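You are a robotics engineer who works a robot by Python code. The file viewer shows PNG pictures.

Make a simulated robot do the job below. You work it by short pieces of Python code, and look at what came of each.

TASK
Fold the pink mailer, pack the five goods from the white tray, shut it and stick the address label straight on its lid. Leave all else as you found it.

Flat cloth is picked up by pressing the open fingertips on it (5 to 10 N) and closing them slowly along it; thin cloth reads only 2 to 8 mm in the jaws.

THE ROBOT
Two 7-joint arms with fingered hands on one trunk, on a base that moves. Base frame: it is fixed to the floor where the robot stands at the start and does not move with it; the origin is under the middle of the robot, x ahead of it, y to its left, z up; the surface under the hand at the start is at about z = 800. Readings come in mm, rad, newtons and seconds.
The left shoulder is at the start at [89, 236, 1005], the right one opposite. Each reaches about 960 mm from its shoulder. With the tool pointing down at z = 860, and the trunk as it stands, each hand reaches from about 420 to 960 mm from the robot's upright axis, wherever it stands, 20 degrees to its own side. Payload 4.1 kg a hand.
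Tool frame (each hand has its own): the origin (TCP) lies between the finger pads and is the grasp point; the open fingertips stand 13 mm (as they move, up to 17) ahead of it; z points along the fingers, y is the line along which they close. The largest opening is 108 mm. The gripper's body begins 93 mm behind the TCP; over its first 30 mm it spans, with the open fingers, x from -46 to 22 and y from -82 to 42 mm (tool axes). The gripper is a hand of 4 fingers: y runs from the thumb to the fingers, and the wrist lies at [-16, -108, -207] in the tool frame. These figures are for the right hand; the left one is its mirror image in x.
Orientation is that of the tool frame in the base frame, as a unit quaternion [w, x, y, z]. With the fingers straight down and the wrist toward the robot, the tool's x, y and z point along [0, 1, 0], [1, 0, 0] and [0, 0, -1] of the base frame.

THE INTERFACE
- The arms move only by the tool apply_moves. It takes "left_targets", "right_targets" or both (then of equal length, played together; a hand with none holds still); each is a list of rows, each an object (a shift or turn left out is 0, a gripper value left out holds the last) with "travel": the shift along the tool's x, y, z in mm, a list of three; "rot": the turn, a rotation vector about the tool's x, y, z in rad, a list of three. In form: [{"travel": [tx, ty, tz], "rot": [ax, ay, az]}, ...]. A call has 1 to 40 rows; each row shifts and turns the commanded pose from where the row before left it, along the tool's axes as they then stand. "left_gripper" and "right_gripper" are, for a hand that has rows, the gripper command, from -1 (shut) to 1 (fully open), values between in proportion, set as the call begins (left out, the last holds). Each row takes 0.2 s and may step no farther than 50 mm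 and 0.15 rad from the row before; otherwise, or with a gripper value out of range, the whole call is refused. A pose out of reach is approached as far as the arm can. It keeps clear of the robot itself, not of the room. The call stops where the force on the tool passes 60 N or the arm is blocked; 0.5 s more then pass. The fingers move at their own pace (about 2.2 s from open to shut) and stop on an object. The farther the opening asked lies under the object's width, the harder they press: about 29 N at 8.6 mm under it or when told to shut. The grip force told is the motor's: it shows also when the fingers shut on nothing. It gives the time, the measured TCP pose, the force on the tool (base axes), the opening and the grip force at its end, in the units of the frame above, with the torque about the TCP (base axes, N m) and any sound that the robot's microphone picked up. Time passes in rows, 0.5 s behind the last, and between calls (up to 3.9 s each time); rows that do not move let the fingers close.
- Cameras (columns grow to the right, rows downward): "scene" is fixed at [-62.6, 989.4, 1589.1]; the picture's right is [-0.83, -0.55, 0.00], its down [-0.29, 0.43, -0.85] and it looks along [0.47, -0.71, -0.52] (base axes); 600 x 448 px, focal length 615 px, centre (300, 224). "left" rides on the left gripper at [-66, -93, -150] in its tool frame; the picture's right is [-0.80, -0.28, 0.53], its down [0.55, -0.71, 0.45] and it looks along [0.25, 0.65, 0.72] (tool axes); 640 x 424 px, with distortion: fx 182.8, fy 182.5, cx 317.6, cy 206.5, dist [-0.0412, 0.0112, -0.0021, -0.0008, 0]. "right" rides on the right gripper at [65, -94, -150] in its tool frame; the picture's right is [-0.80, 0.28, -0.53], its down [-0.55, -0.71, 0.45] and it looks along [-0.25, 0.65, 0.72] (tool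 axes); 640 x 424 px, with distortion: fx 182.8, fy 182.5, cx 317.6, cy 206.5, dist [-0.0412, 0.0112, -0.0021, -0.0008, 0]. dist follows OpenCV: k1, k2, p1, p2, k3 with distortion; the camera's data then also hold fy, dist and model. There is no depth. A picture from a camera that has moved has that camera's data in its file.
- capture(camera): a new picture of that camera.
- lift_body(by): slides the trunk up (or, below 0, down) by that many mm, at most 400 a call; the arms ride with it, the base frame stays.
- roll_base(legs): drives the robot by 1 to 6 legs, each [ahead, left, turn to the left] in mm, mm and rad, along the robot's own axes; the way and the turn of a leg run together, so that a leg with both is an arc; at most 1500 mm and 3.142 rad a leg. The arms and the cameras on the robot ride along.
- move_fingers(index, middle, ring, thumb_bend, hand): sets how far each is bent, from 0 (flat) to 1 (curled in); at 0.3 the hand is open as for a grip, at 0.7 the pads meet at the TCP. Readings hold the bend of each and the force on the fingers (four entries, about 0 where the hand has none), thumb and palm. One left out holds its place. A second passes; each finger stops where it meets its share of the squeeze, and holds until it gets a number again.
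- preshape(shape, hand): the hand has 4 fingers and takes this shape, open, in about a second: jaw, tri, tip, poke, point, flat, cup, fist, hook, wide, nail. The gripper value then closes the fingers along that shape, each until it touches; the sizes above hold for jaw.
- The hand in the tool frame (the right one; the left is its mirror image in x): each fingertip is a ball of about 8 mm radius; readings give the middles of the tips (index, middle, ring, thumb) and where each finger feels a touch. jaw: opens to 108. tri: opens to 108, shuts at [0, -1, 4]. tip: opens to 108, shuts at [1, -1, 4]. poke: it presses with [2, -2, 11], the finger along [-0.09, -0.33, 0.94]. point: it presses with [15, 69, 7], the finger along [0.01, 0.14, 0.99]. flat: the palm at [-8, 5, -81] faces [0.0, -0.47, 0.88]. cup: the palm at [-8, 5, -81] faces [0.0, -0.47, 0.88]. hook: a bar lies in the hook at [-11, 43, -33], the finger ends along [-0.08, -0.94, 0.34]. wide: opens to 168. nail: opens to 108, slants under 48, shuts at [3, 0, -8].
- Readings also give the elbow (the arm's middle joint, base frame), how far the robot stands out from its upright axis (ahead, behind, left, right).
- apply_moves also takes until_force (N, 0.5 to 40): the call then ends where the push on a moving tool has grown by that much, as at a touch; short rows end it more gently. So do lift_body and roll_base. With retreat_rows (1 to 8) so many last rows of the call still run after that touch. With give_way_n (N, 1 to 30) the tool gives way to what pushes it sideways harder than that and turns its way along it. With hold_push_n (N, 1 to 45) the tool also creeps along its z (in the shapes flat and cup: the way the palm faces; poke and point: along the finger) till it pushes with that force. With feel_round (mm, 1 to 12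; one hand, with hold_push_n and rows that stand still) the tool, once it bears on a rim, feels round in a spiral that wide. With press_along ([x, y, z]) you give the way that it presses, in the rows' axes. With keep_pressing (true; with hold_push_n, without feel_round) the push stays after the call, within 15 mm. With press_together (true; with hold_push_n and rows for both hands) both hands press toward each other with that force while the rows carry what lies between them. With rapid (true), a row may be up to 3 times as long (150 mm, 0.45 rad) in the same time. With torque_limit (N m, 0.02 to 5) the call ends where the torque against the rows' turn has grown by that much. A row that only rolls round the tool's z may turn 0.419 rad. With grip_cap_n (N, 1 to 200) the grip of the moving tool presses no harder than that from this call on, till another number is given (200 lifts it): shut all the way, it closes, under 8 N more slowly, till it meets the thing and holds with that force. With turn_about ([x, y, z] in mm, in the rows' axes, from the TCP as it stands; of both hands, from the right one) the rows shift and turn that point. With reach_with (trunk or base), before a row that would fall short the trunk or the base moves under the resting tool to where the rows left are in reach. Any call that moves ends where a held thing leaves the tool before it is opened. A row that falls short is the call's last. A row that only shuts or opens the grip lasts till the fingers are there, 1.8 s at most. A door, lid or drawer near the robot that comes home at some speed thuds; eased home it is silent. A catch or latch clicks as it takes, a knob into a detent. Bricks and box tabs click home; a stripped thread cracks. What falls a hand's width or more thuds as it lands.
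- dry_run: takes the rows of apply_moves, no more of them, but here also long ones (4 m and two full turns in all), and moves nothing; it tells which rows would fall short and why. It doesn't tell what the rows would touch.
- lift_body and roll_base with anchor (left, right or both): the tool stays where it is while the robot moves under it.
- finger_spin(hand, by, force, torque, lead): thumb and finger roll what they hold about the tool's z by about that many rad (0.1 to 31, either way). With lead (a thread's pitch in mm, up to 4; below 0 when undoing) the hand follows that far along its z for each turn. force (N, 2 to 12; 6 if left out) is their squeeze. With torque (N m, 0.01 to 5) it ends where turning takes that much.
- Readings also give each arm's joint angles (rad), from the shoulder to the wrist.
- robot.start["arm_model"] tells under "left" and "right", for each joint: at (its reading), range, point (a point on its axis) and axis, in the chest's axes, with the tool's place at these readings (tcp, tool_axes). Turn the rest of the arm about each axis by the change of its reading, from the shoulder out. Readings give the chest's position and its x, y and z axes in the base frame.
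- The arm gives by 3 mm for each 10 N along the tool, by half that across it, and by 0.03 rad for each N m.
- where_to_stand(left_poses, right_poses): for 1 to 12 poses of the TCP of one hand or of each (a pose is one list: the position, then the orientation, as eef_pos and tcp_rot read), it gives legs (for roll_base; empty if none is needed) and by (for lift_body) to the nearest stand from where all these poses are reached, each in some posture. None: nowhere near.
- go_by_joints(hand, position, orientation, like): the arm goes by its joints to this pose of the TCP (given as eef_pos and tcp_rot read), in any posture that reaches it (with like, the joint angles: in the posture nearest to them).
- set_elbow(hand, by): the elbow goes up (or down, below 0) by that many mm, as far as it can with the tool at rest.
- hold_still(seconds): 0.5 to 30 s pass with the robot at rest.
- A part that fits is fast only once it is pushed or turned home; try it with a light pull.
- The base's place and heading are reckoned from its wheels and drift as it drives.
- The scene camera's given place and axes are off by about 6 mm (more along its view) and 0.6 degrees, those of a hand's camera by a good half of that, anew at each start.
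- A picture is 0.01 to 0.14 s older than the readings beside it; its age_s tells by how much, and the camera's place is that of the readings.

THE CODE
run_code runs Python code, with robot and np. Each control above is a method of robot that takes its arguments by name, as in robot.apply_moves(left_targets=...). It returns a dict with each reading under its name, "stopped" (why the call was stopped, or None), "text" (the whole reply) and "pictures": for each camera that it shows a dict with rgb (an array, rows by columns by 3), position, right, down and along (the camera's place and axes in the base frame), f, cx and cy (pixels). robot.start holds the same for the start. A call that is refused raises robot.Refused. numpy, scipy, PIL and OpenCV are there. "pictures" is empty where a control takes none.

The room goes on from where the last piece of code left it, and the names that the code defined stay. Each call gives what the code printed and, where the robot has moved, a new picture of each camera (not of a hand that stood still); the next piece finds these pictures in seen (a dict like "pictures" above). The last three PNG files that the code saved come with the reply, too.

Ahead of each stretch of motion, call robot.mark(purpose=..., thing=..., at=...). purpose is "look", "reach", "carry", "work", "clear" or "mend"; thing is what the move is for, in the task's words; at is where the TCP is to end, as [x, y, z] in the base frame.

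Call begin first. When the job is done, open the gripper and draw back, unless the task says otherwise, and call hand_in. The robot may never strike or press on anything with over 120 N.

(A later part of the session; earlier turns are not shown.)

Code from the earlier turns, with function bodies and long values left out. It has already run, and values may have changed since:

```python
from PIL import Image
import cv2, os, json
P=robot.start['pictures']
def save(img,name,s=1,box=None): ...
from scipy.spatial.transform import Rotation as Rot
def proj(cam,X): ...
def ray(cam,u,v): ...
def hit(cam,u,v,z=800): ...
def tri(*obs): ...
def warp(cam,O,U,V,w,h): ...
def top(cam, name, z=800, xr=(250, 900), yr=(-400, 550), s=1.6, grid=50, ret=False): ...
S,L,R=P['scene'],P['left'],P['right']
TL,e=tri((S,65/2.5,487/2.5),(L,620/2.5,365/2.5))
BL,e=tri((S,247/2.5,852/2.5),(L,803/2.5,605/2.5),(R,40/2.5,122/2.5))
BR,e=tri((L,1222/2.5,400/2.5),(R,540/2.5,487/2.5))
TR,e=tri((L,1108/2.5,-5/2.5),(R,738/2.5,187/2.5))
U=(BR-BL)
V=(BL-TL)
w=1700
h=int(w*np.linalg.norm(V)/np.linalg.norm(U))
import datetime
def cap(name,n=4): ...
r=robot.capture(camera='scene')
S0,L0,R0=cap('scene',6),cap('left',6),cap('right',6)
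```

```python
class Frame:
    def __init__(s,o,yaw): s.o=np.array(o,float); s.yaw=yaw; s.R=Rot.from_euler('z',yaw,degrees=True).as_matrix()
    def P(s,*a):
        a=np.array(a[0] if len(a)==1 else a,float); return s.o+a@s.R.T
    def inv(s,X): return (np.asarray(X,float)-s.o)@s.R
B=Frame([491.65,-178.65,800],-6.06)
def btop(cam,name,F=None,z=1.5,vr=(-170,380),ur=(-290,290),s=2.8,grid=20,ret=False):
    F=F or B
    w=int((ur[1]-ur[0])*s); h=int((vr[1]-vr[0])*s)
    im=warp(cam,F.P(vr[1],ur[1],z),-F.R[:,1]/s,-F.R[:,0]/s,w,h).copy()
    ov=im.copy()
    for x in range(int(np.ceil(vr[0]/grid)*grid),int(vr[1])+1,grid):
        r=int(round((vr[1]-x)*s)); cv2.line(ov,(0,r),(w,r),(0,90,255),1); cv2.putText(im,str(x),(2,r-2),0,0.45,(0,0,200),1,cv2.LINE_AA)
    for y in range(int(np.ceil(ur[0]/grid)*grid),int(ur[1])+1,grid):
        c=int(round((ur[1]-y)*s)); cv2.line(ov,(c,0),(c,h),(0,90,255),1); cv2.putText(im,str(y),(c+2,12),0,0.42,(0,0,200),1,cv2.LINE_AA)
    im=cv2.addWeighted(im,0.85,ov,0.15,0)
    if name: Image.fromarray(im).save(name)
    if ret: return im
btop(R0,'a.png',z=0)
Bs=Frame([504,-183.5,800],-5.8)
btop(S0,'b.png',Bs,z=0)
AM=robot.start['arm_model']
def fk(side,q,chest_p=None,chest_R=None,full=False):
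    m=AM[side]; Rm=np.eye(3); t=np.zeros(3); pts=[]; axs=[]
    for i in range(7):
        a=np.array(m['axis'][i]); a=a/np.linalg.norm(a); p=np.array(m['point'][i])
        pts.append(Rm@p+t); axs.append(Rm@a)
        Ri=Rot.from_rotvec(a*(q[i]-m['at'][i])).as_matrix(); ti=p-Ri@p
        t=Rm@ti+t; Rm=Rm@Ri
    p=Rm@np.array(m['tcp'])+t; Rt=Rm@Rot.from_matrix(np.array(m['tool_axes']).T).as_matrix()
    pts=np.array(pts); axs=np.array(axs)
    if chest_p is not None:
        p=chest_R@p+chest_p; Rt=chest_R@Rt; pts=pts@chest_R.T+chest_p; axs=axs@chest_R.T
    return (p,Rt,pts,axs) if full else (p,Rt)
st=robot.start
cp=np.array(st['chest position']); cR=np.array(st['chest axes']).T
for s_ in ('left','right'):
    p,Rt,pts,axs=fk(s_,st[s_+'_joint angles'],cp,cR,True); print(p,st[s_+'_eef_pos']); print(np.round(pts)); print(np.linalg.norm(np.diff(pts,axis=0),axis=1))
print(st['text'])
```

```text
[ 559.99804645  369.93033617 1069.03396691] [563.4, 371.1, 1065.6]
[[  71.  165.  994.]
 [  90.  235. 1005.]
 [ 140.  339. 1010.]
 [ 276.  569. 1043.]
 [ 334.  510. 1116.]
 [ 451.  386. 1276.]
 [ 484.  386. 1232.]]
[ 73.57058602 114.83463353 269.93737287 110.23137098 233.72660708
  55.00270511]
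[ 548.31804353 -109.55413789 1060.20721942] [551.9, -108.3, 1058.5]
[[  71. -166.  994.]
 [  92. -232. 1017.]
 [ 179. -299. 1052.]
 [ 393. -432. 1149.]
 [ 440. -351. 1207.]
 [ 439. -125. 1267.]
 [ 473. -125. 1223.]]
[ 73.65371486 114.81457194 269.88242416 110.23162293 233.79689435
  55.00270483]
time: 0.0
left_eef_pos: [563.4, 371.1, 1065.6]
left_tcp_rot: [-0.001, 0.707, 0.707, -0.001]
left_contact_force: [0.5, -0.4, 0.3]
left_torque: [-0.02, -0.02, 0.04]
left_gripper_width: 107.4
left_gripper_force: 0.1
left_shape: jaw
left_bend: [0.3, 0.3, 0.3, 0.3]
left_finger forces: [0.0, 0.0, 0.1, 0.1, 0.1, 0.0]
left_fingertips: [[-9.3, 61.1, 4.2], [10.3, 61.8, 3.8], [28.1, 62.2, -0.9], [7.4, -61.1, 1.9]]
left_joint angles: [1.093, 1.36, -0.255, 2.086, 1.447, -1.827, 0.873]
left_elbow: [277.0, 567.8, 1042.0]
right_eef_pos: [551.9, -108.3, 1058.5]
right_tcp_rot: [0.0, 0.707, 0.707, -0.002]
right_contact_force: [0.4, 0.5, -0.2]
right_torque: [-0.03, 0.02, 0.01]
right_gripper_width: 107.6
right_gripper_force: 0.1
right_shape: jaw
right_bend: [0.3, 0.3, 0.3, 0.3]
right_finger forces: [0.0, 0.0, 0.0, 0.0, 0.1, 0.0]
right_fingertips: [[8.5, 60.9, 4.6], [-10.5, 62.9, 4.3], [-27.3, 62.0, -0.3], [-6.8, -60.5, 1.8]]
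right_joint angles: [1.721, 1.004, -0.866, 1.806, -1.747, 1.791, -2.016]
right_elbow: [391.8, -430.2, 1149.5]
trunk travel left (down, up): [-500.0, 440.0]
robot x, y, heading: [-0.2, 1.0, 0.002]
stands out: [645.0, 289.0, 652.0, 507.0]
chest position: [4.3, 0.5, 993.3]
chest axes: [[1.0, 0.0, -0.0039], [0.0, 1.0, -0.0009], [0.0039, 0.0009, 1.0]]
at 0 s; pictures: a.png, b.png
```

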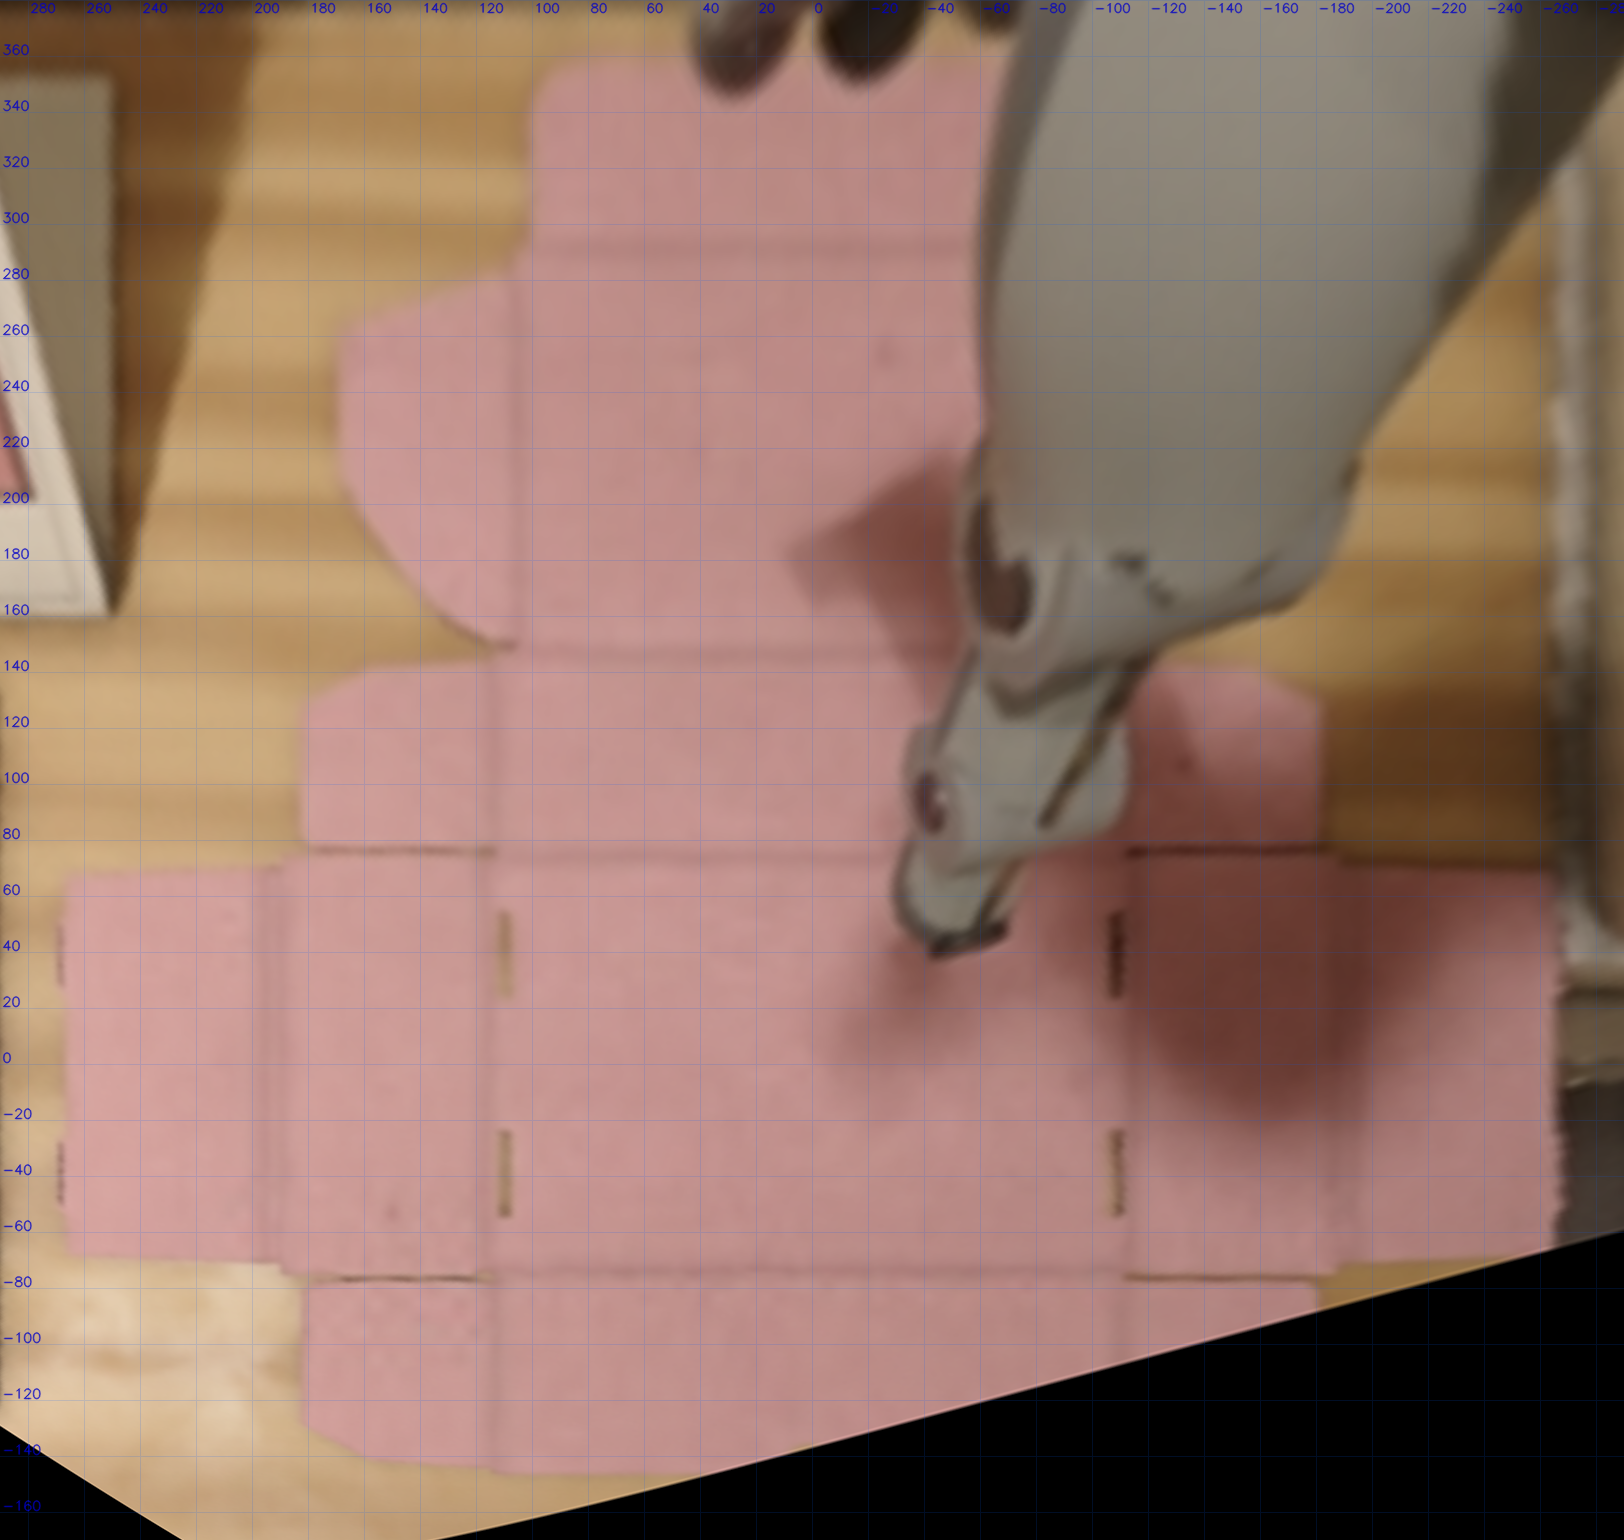

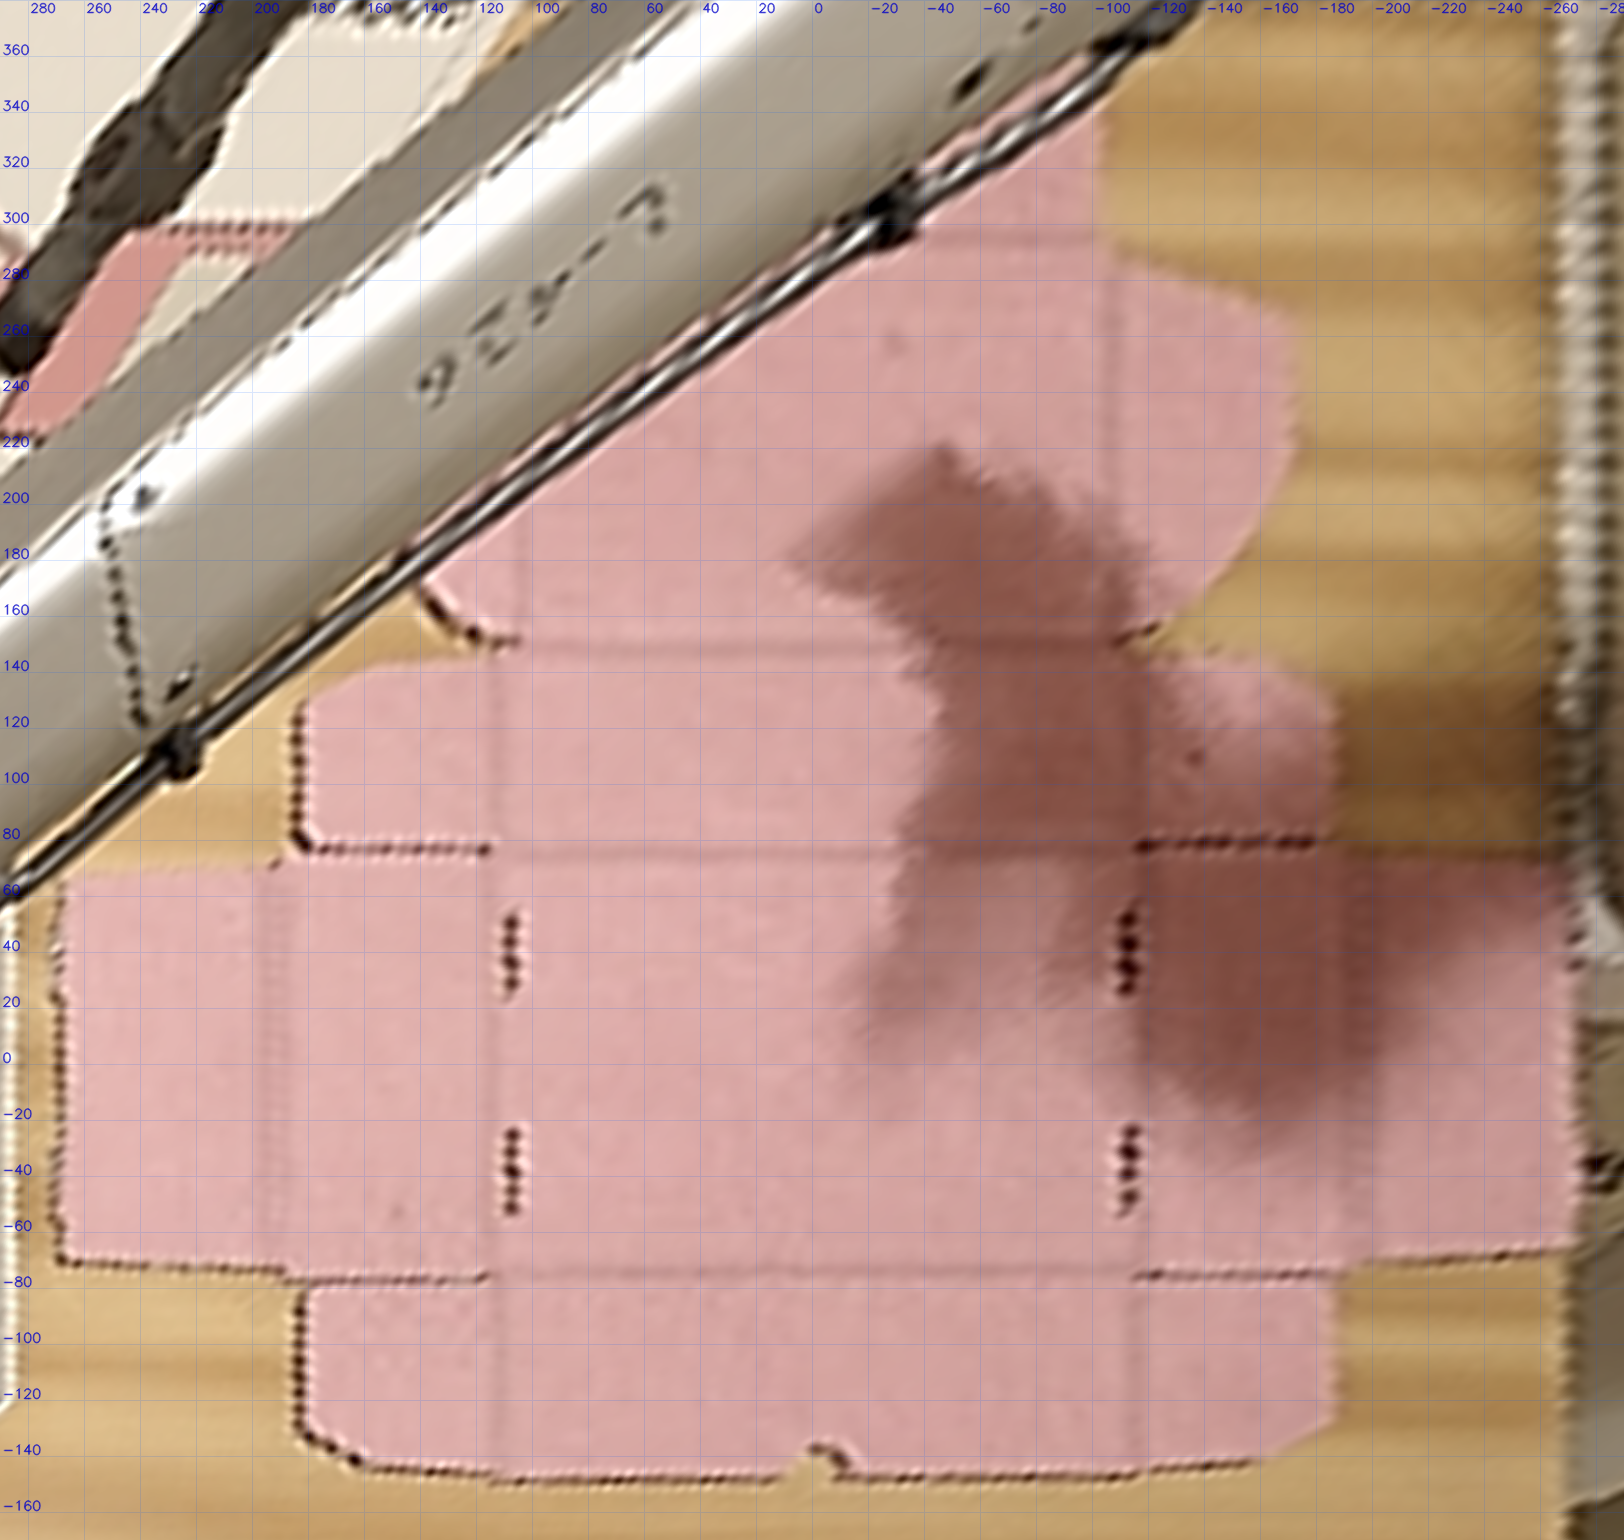

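```python
R0m=np.array([[0,1,0],[1,0,0],[0,0,-1.]]).T
def ori(yaw=0,tilt=0,roll=0,F=None):
    F=F or B
    # yaw: heading of tool y against box depth axis; tilt>0: wrist low, fingers lean ahead; roll about horizontal heading axis
    Rz=Rot.from_euler('z',yaw+F.yaw,degrees=True).as_matrix()
    return Rz@Rot.from_euler('x',roll,degrees=True).as_matrix()@R0m@Rot.from_euler('x',-tilt,degrees=True).as_matrix()
def quat(Rm):
    q=Rot.from_matrix(Rm).as_quat(); return [q[3],q[0],q[1],q[2]]
def mat(q): return Rot.from_quat([q[1],q[2],q[3],q[0]]).as_matrix()
def rodr(a,t):
    K=np.array([[0,-a[2],a[1]],[a[2],0,-a[0]],[-a[1],a[0],0]]); return np.eye(3)+np.sin(t)*K+(1-np.cos(t))*K@K
AX={s:np.array(AM[s]['axis'])/np.linalg.norm(AM[s]['axis'],axis=1)[:,None] for s in AM}
PT={s:np.array(AM[s]['point']) for s in AM}; RT={s:Rot.from_matrix(np.array(AM[s]['tool_axes']).T).as_matrix() for s in AM}
LIM={s:np.array(AM[s]['range']) for s in AM}
def fk(side,q,cp,cR):
    Rm=cR.copy(); t=cp.copy(); pts=np.zeros((7,3)); axs=np.zeros((7,3)); at=AM[side]['at']
    for i in range(7):
        a=AX[side][i]; p=PT[side][i]; pts[i]=Rm@p+t; axs[i]=Rm@a
        Ri=rodr(a,q[i]-at[i]); t=Rm@(p-Ri@p)+t; Rm=Rm@Ri
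    return Rm@np.array(AM[side]['tcp'])+t,Rm@RT[side],pts,axs
def ik(side,p,Rm,q0,cp,cR,it=60,center=0.15):
    q=np.array(q0,float); lo,hi=LIM[side][:,0]+0.03,LIM[side][:,1]-0.03; mid=(lo+hi)/2; rg=(hi-lo)/2
    for k in range(it):
        pp,RR,pts,axs=fk(side,q,cp,cR)
        e=np.r_[(p-pp)/300,Rot.from_matrix(Rm@RR.T).as_rotvec()]
        J=np.vstack([np.cross(axs,pp-pts).T/300,axs.T])
        w=np.clip(1-(np.abs(q-mid)/rg)**8,0.02,1); Jw=J*w
        Ji=Jw.T@np.linalg.inv(Jw@J.T+1e-4*np.eye(6))
        g=-center*((q-mid)/rg)**5*(k<it-8)
        dq=Ji@e+(np.eye(7)-Ji@J)@g
        n=np.abs(dq).max()
        if n>0.3: dq*=0.3/n
        q=np.clip(q+dq,lo,hi)
    pp,RR,pts,axs=fk(side,q,cp,cR)
    err=np.linalg.norm(p-pp)+300*np.linalg.norm(Rot.from_matrix(Rm@RR.T).as_rotvec())
    return q,err,float(np.min(np.minimum(q-LIM[side][:,0],LIM[side][:,1]-q))),pts
poses={'R front':('right',(-125,-60,15),(0,25)),'R front end':('right',(-15,-60,70),(0,25)),'R side':('right',(-20,-245,15),(90,25)),'R sidemid':('right',(0,-110,160),(90,15)),
'R sidepinch':('right',(0,-112,35),(90,0)),'R back':('right',(250,-130,10),(0,-20)),'R backtop':('right',(0,-130,200),(0,0)),'R dust':('right',(230,-150,15),(90,25)),
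'R hold':('right',(0,-20,10),(90,10)),'R mid':('right',(0,0,10),(0,0)),'R flaptop':('right',(74,-140,190),(0,0)),'R flaptop2':('right',(40,-100,190),(110,0)),
'L hold':('left',(-20,30,25),(-90,25)),'L side':('left',(0,245,15),(-90,25)),'L sidefront':('left',(-50,250,15),(0,25)),'L pinch':('left',(0,112,35),(-90,0)),'L mid':('left',(0,0,10),(0,0)),'L lash':('left',(-85,610,20),(0,0)),'L pin':('left',(120,340,20),(0,0)),'L flaptop':('left',(74,140,190),(0,0))}
for (bx,by,bz) in [(0,0,0),(-120,-150,0),(-120,-150,120),(-200,-150,100)]:
    print('base',bx,by,bz)
    cRb=Rot.from_euler('z',-6 if by else 0,degrees=True).as_matrix()
    for k,(s_,p,o) in poses.items():
        q,err,mg,pts=ik(s_,B.P(p),ori(*o),st[s_+'_joint angles'],np.array([bx+4,by,993.+bz]),cRb,it=80)
        print('  %-12s err %5.1f margin %.2f'%(k,err,mg),np.round(q,1),'elbow',np.round(pts[3]))
```

```text
0
  R front      err 400.7 margin 0.03 [ 2.5 -0.4 -2.5  2.5 -2.5  1.7  1. ] elbow [ 276.   76. 1163.]
  R front end  err 116.8 margin 0.03 [ 0.9  1.3 -0.5  2.5 -2.4  1.8 -1.7] elbow [ 278. -570.  982.]
  R side       err 519.8 margin 0.03 [ 0.5  0.7  0.6  1.3 -1.4  2.  -3. ] elbow [ 267. -480.  762.]
  R sidemid    err 300.3 margin 0.03 [ 0.8  0.7  0.3  1.6 -1.4  2.  -3. ] elbow [ 365. -446.  838.]
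  R sidepinch  err 323.4 margin 0.03 [ 0.6  0.8  0.1  1.8 -1.6  2.  -3. ] elbow [ 298. -491.  803.]
  R back       err   0.0 margin 0.28 [ 1.5  1.1 -1.4  1.1 -1.5  1.3 -2.7] elbow [ 388. -475. 1056.]
  R backtop    err   0.0 margin 0.39 [ 1.7  1.7 -1.1  2.1 -1.6  1.4 -2.2] elbow [ 185. -582. 1147.]
  R dust       err 740.9 margin 0.03 [ 1.1  0.6  1.8  0.1 -2.8  1.9 -3. ] elbow [ 398. -436.  891.]
  R hold       err 315.2 margin 0.03 [ 0.5  0.5  0.2  1.8 -1.7  2.  -3. ] elbow [ 296. -405.  724.]
  R mid        err   0.0 margin 0.20 [ 1.7  1.2 -1.5  2.3 -2.   1.3 -1.5] elbow [ 350. -495. 1127.]
  R flaptop    err   0.0 margin 0.59 [ 1.7  1.6 -1.2  1.9 -1.6  1.3 -2.3] elbow [ 220. -572. 1143.]
  R flaptop2   err 451.4 margin 0.03 [ 1.1  0.8 -0.1  1.2 -1.3  2.  -3. ] elbow [ 413. -435.  941.]
  L hold       err   0.0 margin 0.40 [ 1.   0.5 -0.8  2.1  1.4 -1.  -0.1] elbow [417. 339. 834.]
  L side       err   0.0 margin 0.41 [ 0.7  0.8 -0.4  2.1  1.8 -1.2 -0.6] elbow [331. 473. 823.]
  L sidefront  err  22.2 margin 0.03 [ 0.2 -0.4 -0.6  2.5 -0.6 -1.7  0. ] elbow [150.  80. 652.]
  L pinch      err   0.0 margin 0.45 [ 1.3  0.7 -1.   2.1  1.6 -1.1 -0.1] elbow [450. 366. 972.]
  L mid        err   0.0 margin 0.47 [ 1.9  0.3 -1.6  2.   1.1 -1.4  2.1] elbow [ 456.  168. 1121.]
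  L lash       err   0.0 margin 0.11 [-0.4  1.6  0.3  2.4  1.2 -1.   0.8] elbow [  60.  622. 1017.]
  L pin        err   0.0 margin 0.39 [ 1.3  1.  -1.3  2.1  0.9 -1.3  1.4] elbow [ 386.  480. 1017.]
  L flaptop    err   0.0 margin 0.48 [ 2.   0.8 -1.5  2.   1.4 -1.4  1.7] elbow [ 409.  317. 1218.]
base -120 -150 0
  R front      err   0.0 margin 0.17 [ 2.2  0.4 -2.   2.3 -2.3  1.5 -0.6] elbow [ 260. -370. 1243.]
  R front end  err   0.0 margin 0.42 [ 2.   0.7 -1.8  2.1 -2.3  1.4 -1.1] elbow [ 261. -498. 1213.]
  R side       err 448.0 margin 0.03 [ 0.7  0.4  0.3  1.2 -1.7  2.  -3. ] elbow [ 202. -545.  761.]
  R sidemid    err 321.3 margin 0.03 [ 1.1  0.6 -0.3  1.2 -1.4  1.6 -3. ] elbow [ 265. -576.  898.]
  R sidepinch  err 352.3 margin 0.03 [ 1.1  0.7 -0.7  1.3 -1.4  1.5 -3. ] elbow [ 243. -612.  902.]
  R back       err  60.5 margin 0.03 [ 1.5  0.2  0.   0.4 -2.8  1.5 -3. ] elbow [ 330. -414.  996.]
  R backtop    err   0.0 margin 0.69 [ 2.   1.  -1.5  1.7 -1.6  1.3 -2. ] elbow [ 203. -600. 1213.]
  R dust       err 794.0 margin 0.03 [ 1.2  0.5 -2.1  0.2  0.3  1.6 -3. ] elbow [ 285. -510.  870.]
  R hold       err 376.1 margin 0.03 [ 0.9  0.5 -0.4  1.3 -1.7  1.4 -3. ] elbow [ 247. -543.  821.]
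  R mid        err   0.0 margin 0.82 [ 1.9  0.6 -1.6  1.7 -1.9  1.2 -1.6] elbow [ 299. -478. 1145.]
  R flaptop    err   0.0 margin 0.75 [ 1.9  1.  -1.5  1.5 -1.6  1.3 -2.2] elbow [ 230. -586. 1190.]
  R flaptop2   err 496.2 margin 0.03 [ 1.5  0.4 -0.5  0.7 -1.6  1.9 -3. ] elbow [ 324. -462. 1036.]
  L hold       err   0.0 margin 0.61 [ 0.8  0.8 -0.4  1.9  1.8 -1.2 -0.6] elbow [285. 260. 836.]
  L side       err   0.0 margin 0.52 [ 0.7  1.  -0.2  1.6  2.1 -1.5 -1. ] elbow [235. 341. 868.]
  L sidefront  err   0.0 margin 0.05 [ 0.4 -0.   0.1  2.5 -0.  -1.8 -0.1] elbow [154.  39. 654.]
  L pinch      err   0.0 margin 0.68 [ 1.1  1.  -0.8  1.8  1.9 -1.3 -0.5] elbow [309. 291. 971.]
  L mid        err   0.0 margin 0.37 [ 1.6  0.8 -1.5  2.1  0.9 -1.4  1.8] elbow [ 359.  188. 1062.]
  L lash       err   0.0 margin 0.72 [-0.1  1.5  0.3  1.8  1.4 -1.1  0.2] elbow [ 28. 459. 963.]
  L pin        err   0.0 margin 0.78 [ 1.   1.2 -0.9  1.7  1.  -1.2  0.8] elbow [255. 354. 968.]
  L flaptop    err   0.0 margin 0.59 [ 1.7  1.1 -1.4  1.9  1.3 -1.3  1.2] elbow [ 296.  270. 1148.]
base -120 -150 120
  R front      err   0.0 margin 0.29 [ 2.   0.1 -2.2  2.2 -2.4  1.6 -0.3] elbow [ 297. -289. 1260.]
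  R front end  err   0.0 margin 0.34 [ 2.   0.5 -2.   2.1 -2.5  1.4 -0.8] elbow [ 301. -431. 1281.]
  R side       err 552.0 margin 0.03 [ 0.6  0.4  0.2  1.  -1.7  1.8 -3. ] elbow [ 156. -559.  847.]
  R sidemid    err 396.7 margin 0.03 [ 0.9  0.6 -0.4  1.3 -1.5  1.5 -3. ] elbow [ 219. -593.  944.]
  R sidepinch  err 409.1 margin 0.03 [ 0.8  0.6 -0.4  1.2 -1.7  1.5 -3. ] elbow [ 211. -585.  924.]
  R back       err  66.1 margin 0.03 [ 1.4  0.2 -0.   0.1 -2.8  1.2 -3. ] elbow [ 330. -399. 1105.]
  R backtop    err   0.0 margin 0.68 [ 1.8  1.  -1.5  1.8 -1.8  1.2 -1.8] elbow [ 231. -606. 1280.]
  R dust       err 997.4 margin 0.03 [ 1.1  0.5 -2.5  0.5  0.9  1.3 -3. ] elbow [ 246. -559.  954.]
  R hold       err 455.3 margin 0.03 [ 0.8  0.5 -0.5  1.2 -1.7  1.2 -3. ] elbow [ 208. -557.  896.]
  R mid        err   0.0 margin 0.75 [ 1.7  0.5 -1.7  1.6 -2.1  1.1 -1.4] elbow [ 321. -459. 1192.]
  R flaptop    err   0.0 margin 0.87 [ 1.8  0.9 -1.5  1.6 -1.8  1.1 -2. ] elbow [ 249. -594. 1258.]
  R flaptop2   err 515.5 margin 0.03 [ 1.3  0.4 -0.6  0.7 -1.5  1.8 -3. ] elbow [ 316. -486. 1082.]
  L hold       err   0.0 margin 0.70 [ 0.7  0.7 -0.5  1.8  1.7 -1.1 -0.8] elbow [251. 251. 898.]
  L side       err   0.0 margin 0.56 [ 0.6  0.9 -0.3  1.5  2.  -1.4 -1.2] elbow [219. 324. 936.]
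  L sidefront  err   0.0 margin 0.20 [ 0.1  0.9 -0.6  2.3 -0.1 -1.1  1.1] elbow [ 74. 358. 867.]
  L pinch      err   0.0 margin 0.70 [ 0.9  0.9 -0.8  1.8  1.7 -1.2 -0.6] elbow [ 294.  287. 1016.]
  L mid        err   0.0 margin 0.47 [ 1.2  0.7 -1.5  2.   0.6 -1.5  1.7] elbow [ 352.  187. 1045.]
  L lash       err   0.0 margin 0.75 [-0.1  1.3  0.1  1.8  1.2 -1.   0.1] elbow [  24.  444. 1001.]
  L pin        err   0.0 margin 0.85 [ 0.8  1.  -0.7  1.7  0.8 -1.1  0.7] elbow [242. 338. 995.]
  L flaptop    err   0.0 margin 0.51 [ 1.4  1.1 -1.3  2.   1.  -1.3  1.3] elbow [ 313.  283. 1179.]
base -200 -150 100
  R front      err   0.0 margin 0.34 [ 2.   0.3 -2.1  2.1 -2.5  1.4 -0.6] elbow [ 228. -376. 1249.]
  R front end  err   0.0 margin 0.36 [ 1.9  0.6 -1.9  1.8 -2.5  1.2 -1. ] elbow [ 222. -463. 1246.]
  R side       err 628.7 margin 0.03 [ 1.   0.5 -0.1  0.5 -1.6  1.7 -3. ] elbow [ 174. -551.  940.]
  R sidemid    err 447.9 margin 0.03 [ 1.1  0.5 -0.5  0.8 -1.4  1.5 -3. ] elbow [ 206. -536. 1002.]
  R sidepinch  err 462.8 margin 0.03 [ 1.1  0.5 -0.5  0.8 -1.7  1.5 -3. ] elbow [ 202. -520.  971.]
  R back       err 207.2 margin 0.03 [ 1.3  0.2  0.2  0.4 -2.8  1.3 -2.9] elbow [ 245. -411. 1047.]
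  R backtop    err   0.0 margin 0.84 [ 1.8  0.9 -1.5  1.5 -1.8  1.2 -2. ] elbow [ 174. -577. 1253.]
  R dust       err 959.5 margin 0.03 [ 1.6  0.4 -2.5  0.4  0.8  1.9 -3. ] elbow [ 245. -457. 1096.]
  R hold       err 488.6 margin 0.03 [ 1.1  0.3 -0.6  0.7 -1.5  1.3 -3. ] elbow [ 214. -464.  963.]
  R mid        err   0.0 margin 0.86 [ 1.7  0.5 -1.7  1.3 -2.   1.  -1.7] elbow [ 244. -448. 1164.]
  R flaptop    err   0.0 margin 0.75 [ 1.8  0.8 -1.5  1.2 -1.7  1.1 -2.3] elbow [ 197. -553. 1228.]
  R flaptop2   err 709.0 margin 0.03 [ 1.7  0.2 -2.5  0.3  0.3  1.8 -3. ] elbow [ 251. -391. 1114.]
  L hold       err   0.0 margin 0.75 [ 0.8  0.6 -0.5  1.5  1.8 -1.3 -0.9] elbow [217. 207. 910.]
  L side       err   0.0 margin 0.45 [ 0.9  0.8 -0.4  1.1  2.  -1.6 -1.3] elbow [211. 272. 961.]
  L sidefront  err   0.0 margin 0.38 [ 0.3  0.9 -0.6  2.1  0.1 -1.1  1. ] elbow [ 58. 343. 863.]
  L pinch      err   0.0 margin 0.70 [ 1.1  0.8 -0.8  1.5  1.8 -1.3 -0.8] elbow [ 251.  236. 1017.]
  L mid        err   0.0 margin 0.65 [ 1.2  0.7 -1.3  1.8  0.7 -1.4  1.5] elbow [ 277.  173. 1026.]
  L lash       err   0.0 margin 0.98 [ 0.3  1.3 -0.1  1.5  1.2 -1.   0.1] elbow [ 25. 430. 998.]
  L pin        err   0.0 margin 0.91 [ 0.9  0.9 -0.8  1.3  0.9 -1.1  0.5] elbow [217. 279. 988.]
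  L flaptop    err   0.0 margin 0.73 [ 1.5  0.9 -1.2  1.7  1.1 -1.3  1.1] elbow [ 258.  243. 1151.]
at 0 s; pictures: none, as the robot has not moved
```

```python
qn=np.array([1.2,1.0,-0.8,2.0,1.4,-1.4,0.7])
poses['R front30']=('right',(-125,-60,15),(30,25)); poses['R backhook45']=('right',(250,-130,10),(30,0))
poses['L front']=('left',(-125,60,15),(0,25)); poses['L front-30']=('left',(-125,60,15),(-30,25))
for (bx,by,bz) in [(0,0,0),(-80,-150,0),(-120,-150,100)]:
    print('base',bx,by,bz)
    cRb=Rot.from_euler('z',-6 if by else 0,degrees=True).as_matrix()
    for k,(s_,p,o) in poses.items():
        if s_=='left' and 'front' not in k: continue
        q,err,mg,pts=ik(s_,B.P(p),ori(*o),qn,np.array([bx+4,by,993.+bz]),cRb,it=80)
        print('  %-12s err %5.1f margin %.2f'%(k,err,mg),np.round(q,1),'elbow',np.round(pts[3]),'wrist',np.round(pts[5]))
save(S0['rgb'],'a.png',5,(330,250,600,448))
save(S0['rgb'],'b.png',8,(270,0,460,160))
save(S0['rgb'],'c.png',8,(110,80,300,260))
```

```text
base 0 0 0
  R front      err 299.3 margin 0.03 [-0.  -0.4 -0.5  2.5 -0.7 -1.9 -0.3] elbow [ 89. -88. 641.] wrist [ 290. -148.  900.]
  R front end  err  98.0 margin 0.03 [ 0.6 -0.4  0.1  2.5 -0.6 -2.  -0.4] elbow [288. -80. 714.] wrist [ 346. -220. 1013.]
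  R side       err   0.0 margin 0.45 [ 0.   1.2  0.3  1.9  2.3 -1.6 -1. ] elbow [ 112. -600.  865.] wrist [ 442. -606.  957.]
  R sidemid    err   0.0 margin 0.44 [ 0.6  1.3  0.1  2.1  2.2 -1.4 -0.5] elbow [ 228. -592.  950.] wrist [ 479. -447. 1132.]
  R sidepinch  err   0.0 margin 0.30 [ 0.7  1.4 -0.4  2.2  2.  -1.2 -0.6] elbow [ 212. -601.  988.] wrist [ 485. -399. 1042.]
  R back       err   0.0 margin 0.69 [ 1.4  1.1 -1.3  1.5  1.4 -1.3  0.8] elbow [ 380. -487. 1043.] wrist [ 694. -347. 1042.]
  R backtop    err   6.7 margin 0.03 [ 1.   1.4 -0.2  2.5  1.5 -1.9  1.3] elbow [ 252. -584. 1030.] wrist [ 371. -315. 1209.]
  R dust       err   0.0 margin 0.40 [ 1.   0.9 -0.4  1.   2.1 -1.6 -1.2] elbow [ 363. -492.  918.] wrist [ 701. -538.  957.]
  R hold       err   0.0 margin 0.24 [ 0.7  1.2 -0.4  2.3  1.9 -1.1 -0.4] elbow [ 250. -577.  925.] wrist [ 491. -342.  995.]
  R mid        err  79.1 margin 0.03 [ 0.8  0.9 -0.8  2.5  0.8 -2.   1.6] elbow [ 343. -492.  869.] wrist [ 425. -190. 1007.]
  R flaptop    err   0.0 margin 0.19 [ 1.5  1.6 -1.   2.3  1.4 -1.4  1.2] elbow [ 217. -580. 1122.] wrist [ 441. -330. 1197.]
  R flaptop2   err   0.0 margin 0.39 [ 1.3  1.4 -0.7  1.8  2.4 -1.6 -0.8] elbow [ 293. -555. 1074.] wrist [ 563. -384. 1197.]
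  L sidefront  err  22.2 margin 0.03 [ 0.2 -0.4 -0.6  2.5 -0.6 -1.7  0. ] elbow [150.  80. 652.] wrist [293. 103. 953.]
  R front30    err 209.5 margin 0.03 [-0.5  2.5 -0.4  2.5 -1.  -1.   2.7] elbow [ 194. -481. 1263.] wrist [ 256. -378.  952.]
  R backhook45 err   0.0 margin 0.80 [ 1.   1.2 -0.9  1.7  1.3 -1.1  0.4] elbow [ 325. -538.  974.] wrist [ 634. -393. 1017.]
  L front      err  49.2 margin 0.03 [ 2.   0.1 -1.8  2.5  0.9 -2.   2.8] elbow [ 433.   96. 1135.] wrist [208. -89. 955.]
  L front-30   err   0.0 margin 0.04 [ 0.2 -0.3 -1.1  2.5 -0.5 -1.8  0.2] elbow [142.  96. 644.] wrist [233.  17. 957.]
base -80 -150 0
  R front      err 152.2 margin 0.03 [ 1.8  0.6 -2.   2.5  0.5 -2.   2.6] elbow [ 349. -489. 1098.] wrist [ 248. -204.  942.]
  R front end  err   0.0 margin 0.05 [ 1.6  0.8 -1.6  2.5  0.5 -1.8  2.1] elbow [ 325. -568. 1064.] wrist [ 284. -233. 1012.]
  R side       err   0.0 margin 0.58 [ 0.6  1.  -0.2  1.9  2.  -1.3 -0.8] elbow [ 136. -709.  841.] wrist [ 442. -606.  957.]
  R sidemid    err   0.0 margin 0.58 [ 1.2  0.9 -0.5  1.9  2.  -1.3 -0.3] elbow [ 262. -658.  971.] wrist [ 479. -447. 1132.]
  R sidepinch  err   0.0 margin 0.52 [ 1.2  1.  -0.9  2.   1.8 -1.2 -0.3] elbow [ 265. -656.  978.] wrist [ 485. -399. 1042.]
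  R back       err   0.0 margin 0.65 [ 1.6  0.4 -1.3  0.8  1.4 -1.4  0.7] elbow [ 366. -450. 1023.] wrist [ 694. -347. 1042.]
  R backtop    err   0.0 margin 0.27 [ 2.   1.1 -1.5  2.2  1.4 -1.4  1.6] elbow [ 225. -625. 1207.] wrist [ 369. -313. 1207.]
  R dust       err   3.4 margin 0.36 [ 1.4  0.4 -0.2  0.4  1.6 -1.6 -1.4] elbow [ 361. -472.  978.] wrist [ 698. -538.  957.]
  R hold       err   0.0 margin 0.55 [ 1.1  0.8 -0.9  2.   1.6 -1.1 -0.3] elbow [ 290. -610.  917.] wrist [ 491. -342.  995.]
  R mid        err   0.0 margin 0.35 [ 1.7  0.7 -1.6  2.2  1.  -1.4  2. ] elbow [ 342. -516. 1090.] wrist [ 382. -183. 1017.]
  R flaptop    err   0.0 margin 0.49 [ 1.9  1.  -1.4  2.   1.3 -1.4  1.4] elbow [ 253. -617. 1178.] wrist [ 441. -330. 1197.]
  R flaptop2   err   0.0 margin 0.46 [ 1.6  0.8 -0.9  1.5  2.2 -1.6 -0.8] elbow [ 312. -586. 1080.] wrist [ 563. -384. 1197.]
  L sidefront  err  47.3 margin 0.03 [ 0.6 -0.4  0.4  2.5 -0.2 -1.9 -0.5] elbow [202. -87. 698.] wrist [310. 107. 951.]
  R front30    err  86.0 margin 0.03 [ 0.2 -0.4 -0.5  2.5 -0.2 -1.8 -0.2] elbow [  64. -248.  652.] wrist [ 230. -293.  941.]
  R backhook45 err   0.0 margin 0.93 [ 1.3  0.6 -1.1  1.3  1.2 -1.1  0.4] elbow [ 333. -552.  969.] wrist [ 634. -393. 1017.]
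  L front      err  40.0 margin 0.03 [ 0.1 -0.4 -0.7  2.5 -0.8 -1.7  0. ] elbow [ 60. -84. 649.] wrist [203. -86. 950.]
  L front-30   err 148.4 margin 0.03 [ 0.2 -0.4 -0.3  2.5 -0.1 -2.  -0.3] elbow [103. -81. 655.] wrist [291. -21. 928.]
base -120 -150 100
  R front      err   0.0 margin 0.27 [ 0.1 -0.  -0.9  2.2 -0.7 -1.5  0.6] elbow [  -9. -362.  716.] wrist [ 175. -222.  957.]
  R front end  err   0.0 margin 0.24 [ 0.9  0.5 -1.2  2.2 -0.  -1.8  1.5] elbow [ 237. -553.  913.] wrist [ 284. -233. 1012.]
  R side       err   0.0 margin 0.69 [ 0.6  0.9 -0.3  1.7  2.  -1.3 -1. ] elbow [ 111. -681.  906.] wrist [ 442. -606.  957.]
  R sidemid    err   0.0 margin 0.68 [ 1.   0.9 -0.6  1.8  1.8 -1.2 -0.5] elbow [ 222. -645. 1018.] wrist [ 479. -447. 1132.]
  R sidepinch  err   0.0 margin 0.69 [ 1.1  0.8 -1.   1.8  1.7 -1.1 -0.5] elbow [ 233. -633. 1017.] wrist [ 485. -399. 1042.]
  R back       err  34.8 margin 0.17 [ 1.5  0.1 -1.4  0.2  1.6 -1.2  0.4] elbow [ 325. -340. 1067.] wrist [ 667. -350. 1034.]
  R backtop    err   0.0 margin 0.31 [ 1.7  1.  -1.5  2.2  1.1 -1.4  1.6] elbow [ 229. -626. 1229.] wrist [ 369. -313. 1207.]
  R dust       err  60.6 margin 0.24 [ 1.3  0.3 -0.2  0.3  1.6 -1.6 -1.5] elbow [ 320. -456. 1049.] wrist [ 647. -526.  967.]
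  R hold       err   0.0 margin 0.76 [ 1.   0.6 -0.9  1.8  1.6 -1.  -0.5] elbow [ 247. -583.  962.] wrist [ 491. -342.  995.]
  R mid        err   0.0 margin 0.55 [ 1.4  0.6 -1.5  2.   0.7 -1.5  1.8] elbow [ 308. -514. 1065.] wrist [ 382. -183. 1017.]
  R flaptop    err   0.0 margin 0.55 [ 1.6  0.9 -1.4  2.   1.1 -1.3  1.5] elbow [ 249. -615. 1196.] wrist [ 441. -330. 1197.]
  R flaptop2   err   0.0 margin 0.52 [ 1.4  0.7 -0.9  1.4  2.  -1.5 -0.9] elbow [ 286. -573. 1125.] wrist [ 563. -384. 1197.]
  L sidefront  err   0.0 margin 0.16 [ 0.3  1.1 -0.8  2.4 -0.1 -1.1  1.4] elbow [113. 399. 929.] wrist [285. 111. 957.]
  R front30    err   0.0 margin 0.08 [ 0.5  0.7 -1.2  2.4 -0.2 -1.3  1.1] elbow [ 112. -618.  837.] wrist [ 198. -315.  957.]
  R backhook45 err   0.0 margin 0.85 [ 1.2  0.4 -1.   1.   1.1 -0.9  0.2] elbow [ 305. -492. 1016.] wrist [ 634. -393. 1017.]
  L front      err   0.0 margin 0.13 [ 0.   0.  -0.7  2.4 -0.6 -1.5  0.5] elbow [ 12.  71. 712.] wrist [191. -70. 957.]
  L front-30   err   0.0 margin 0.06 [ 1.1  1.1 -1.8  2.5 -0.4 -1.1  1.8] elbow [ 268.  337. 1049.] wrist [233.  17. 957.]
at 0 s; pictures: a.png, b.png, c.png
```

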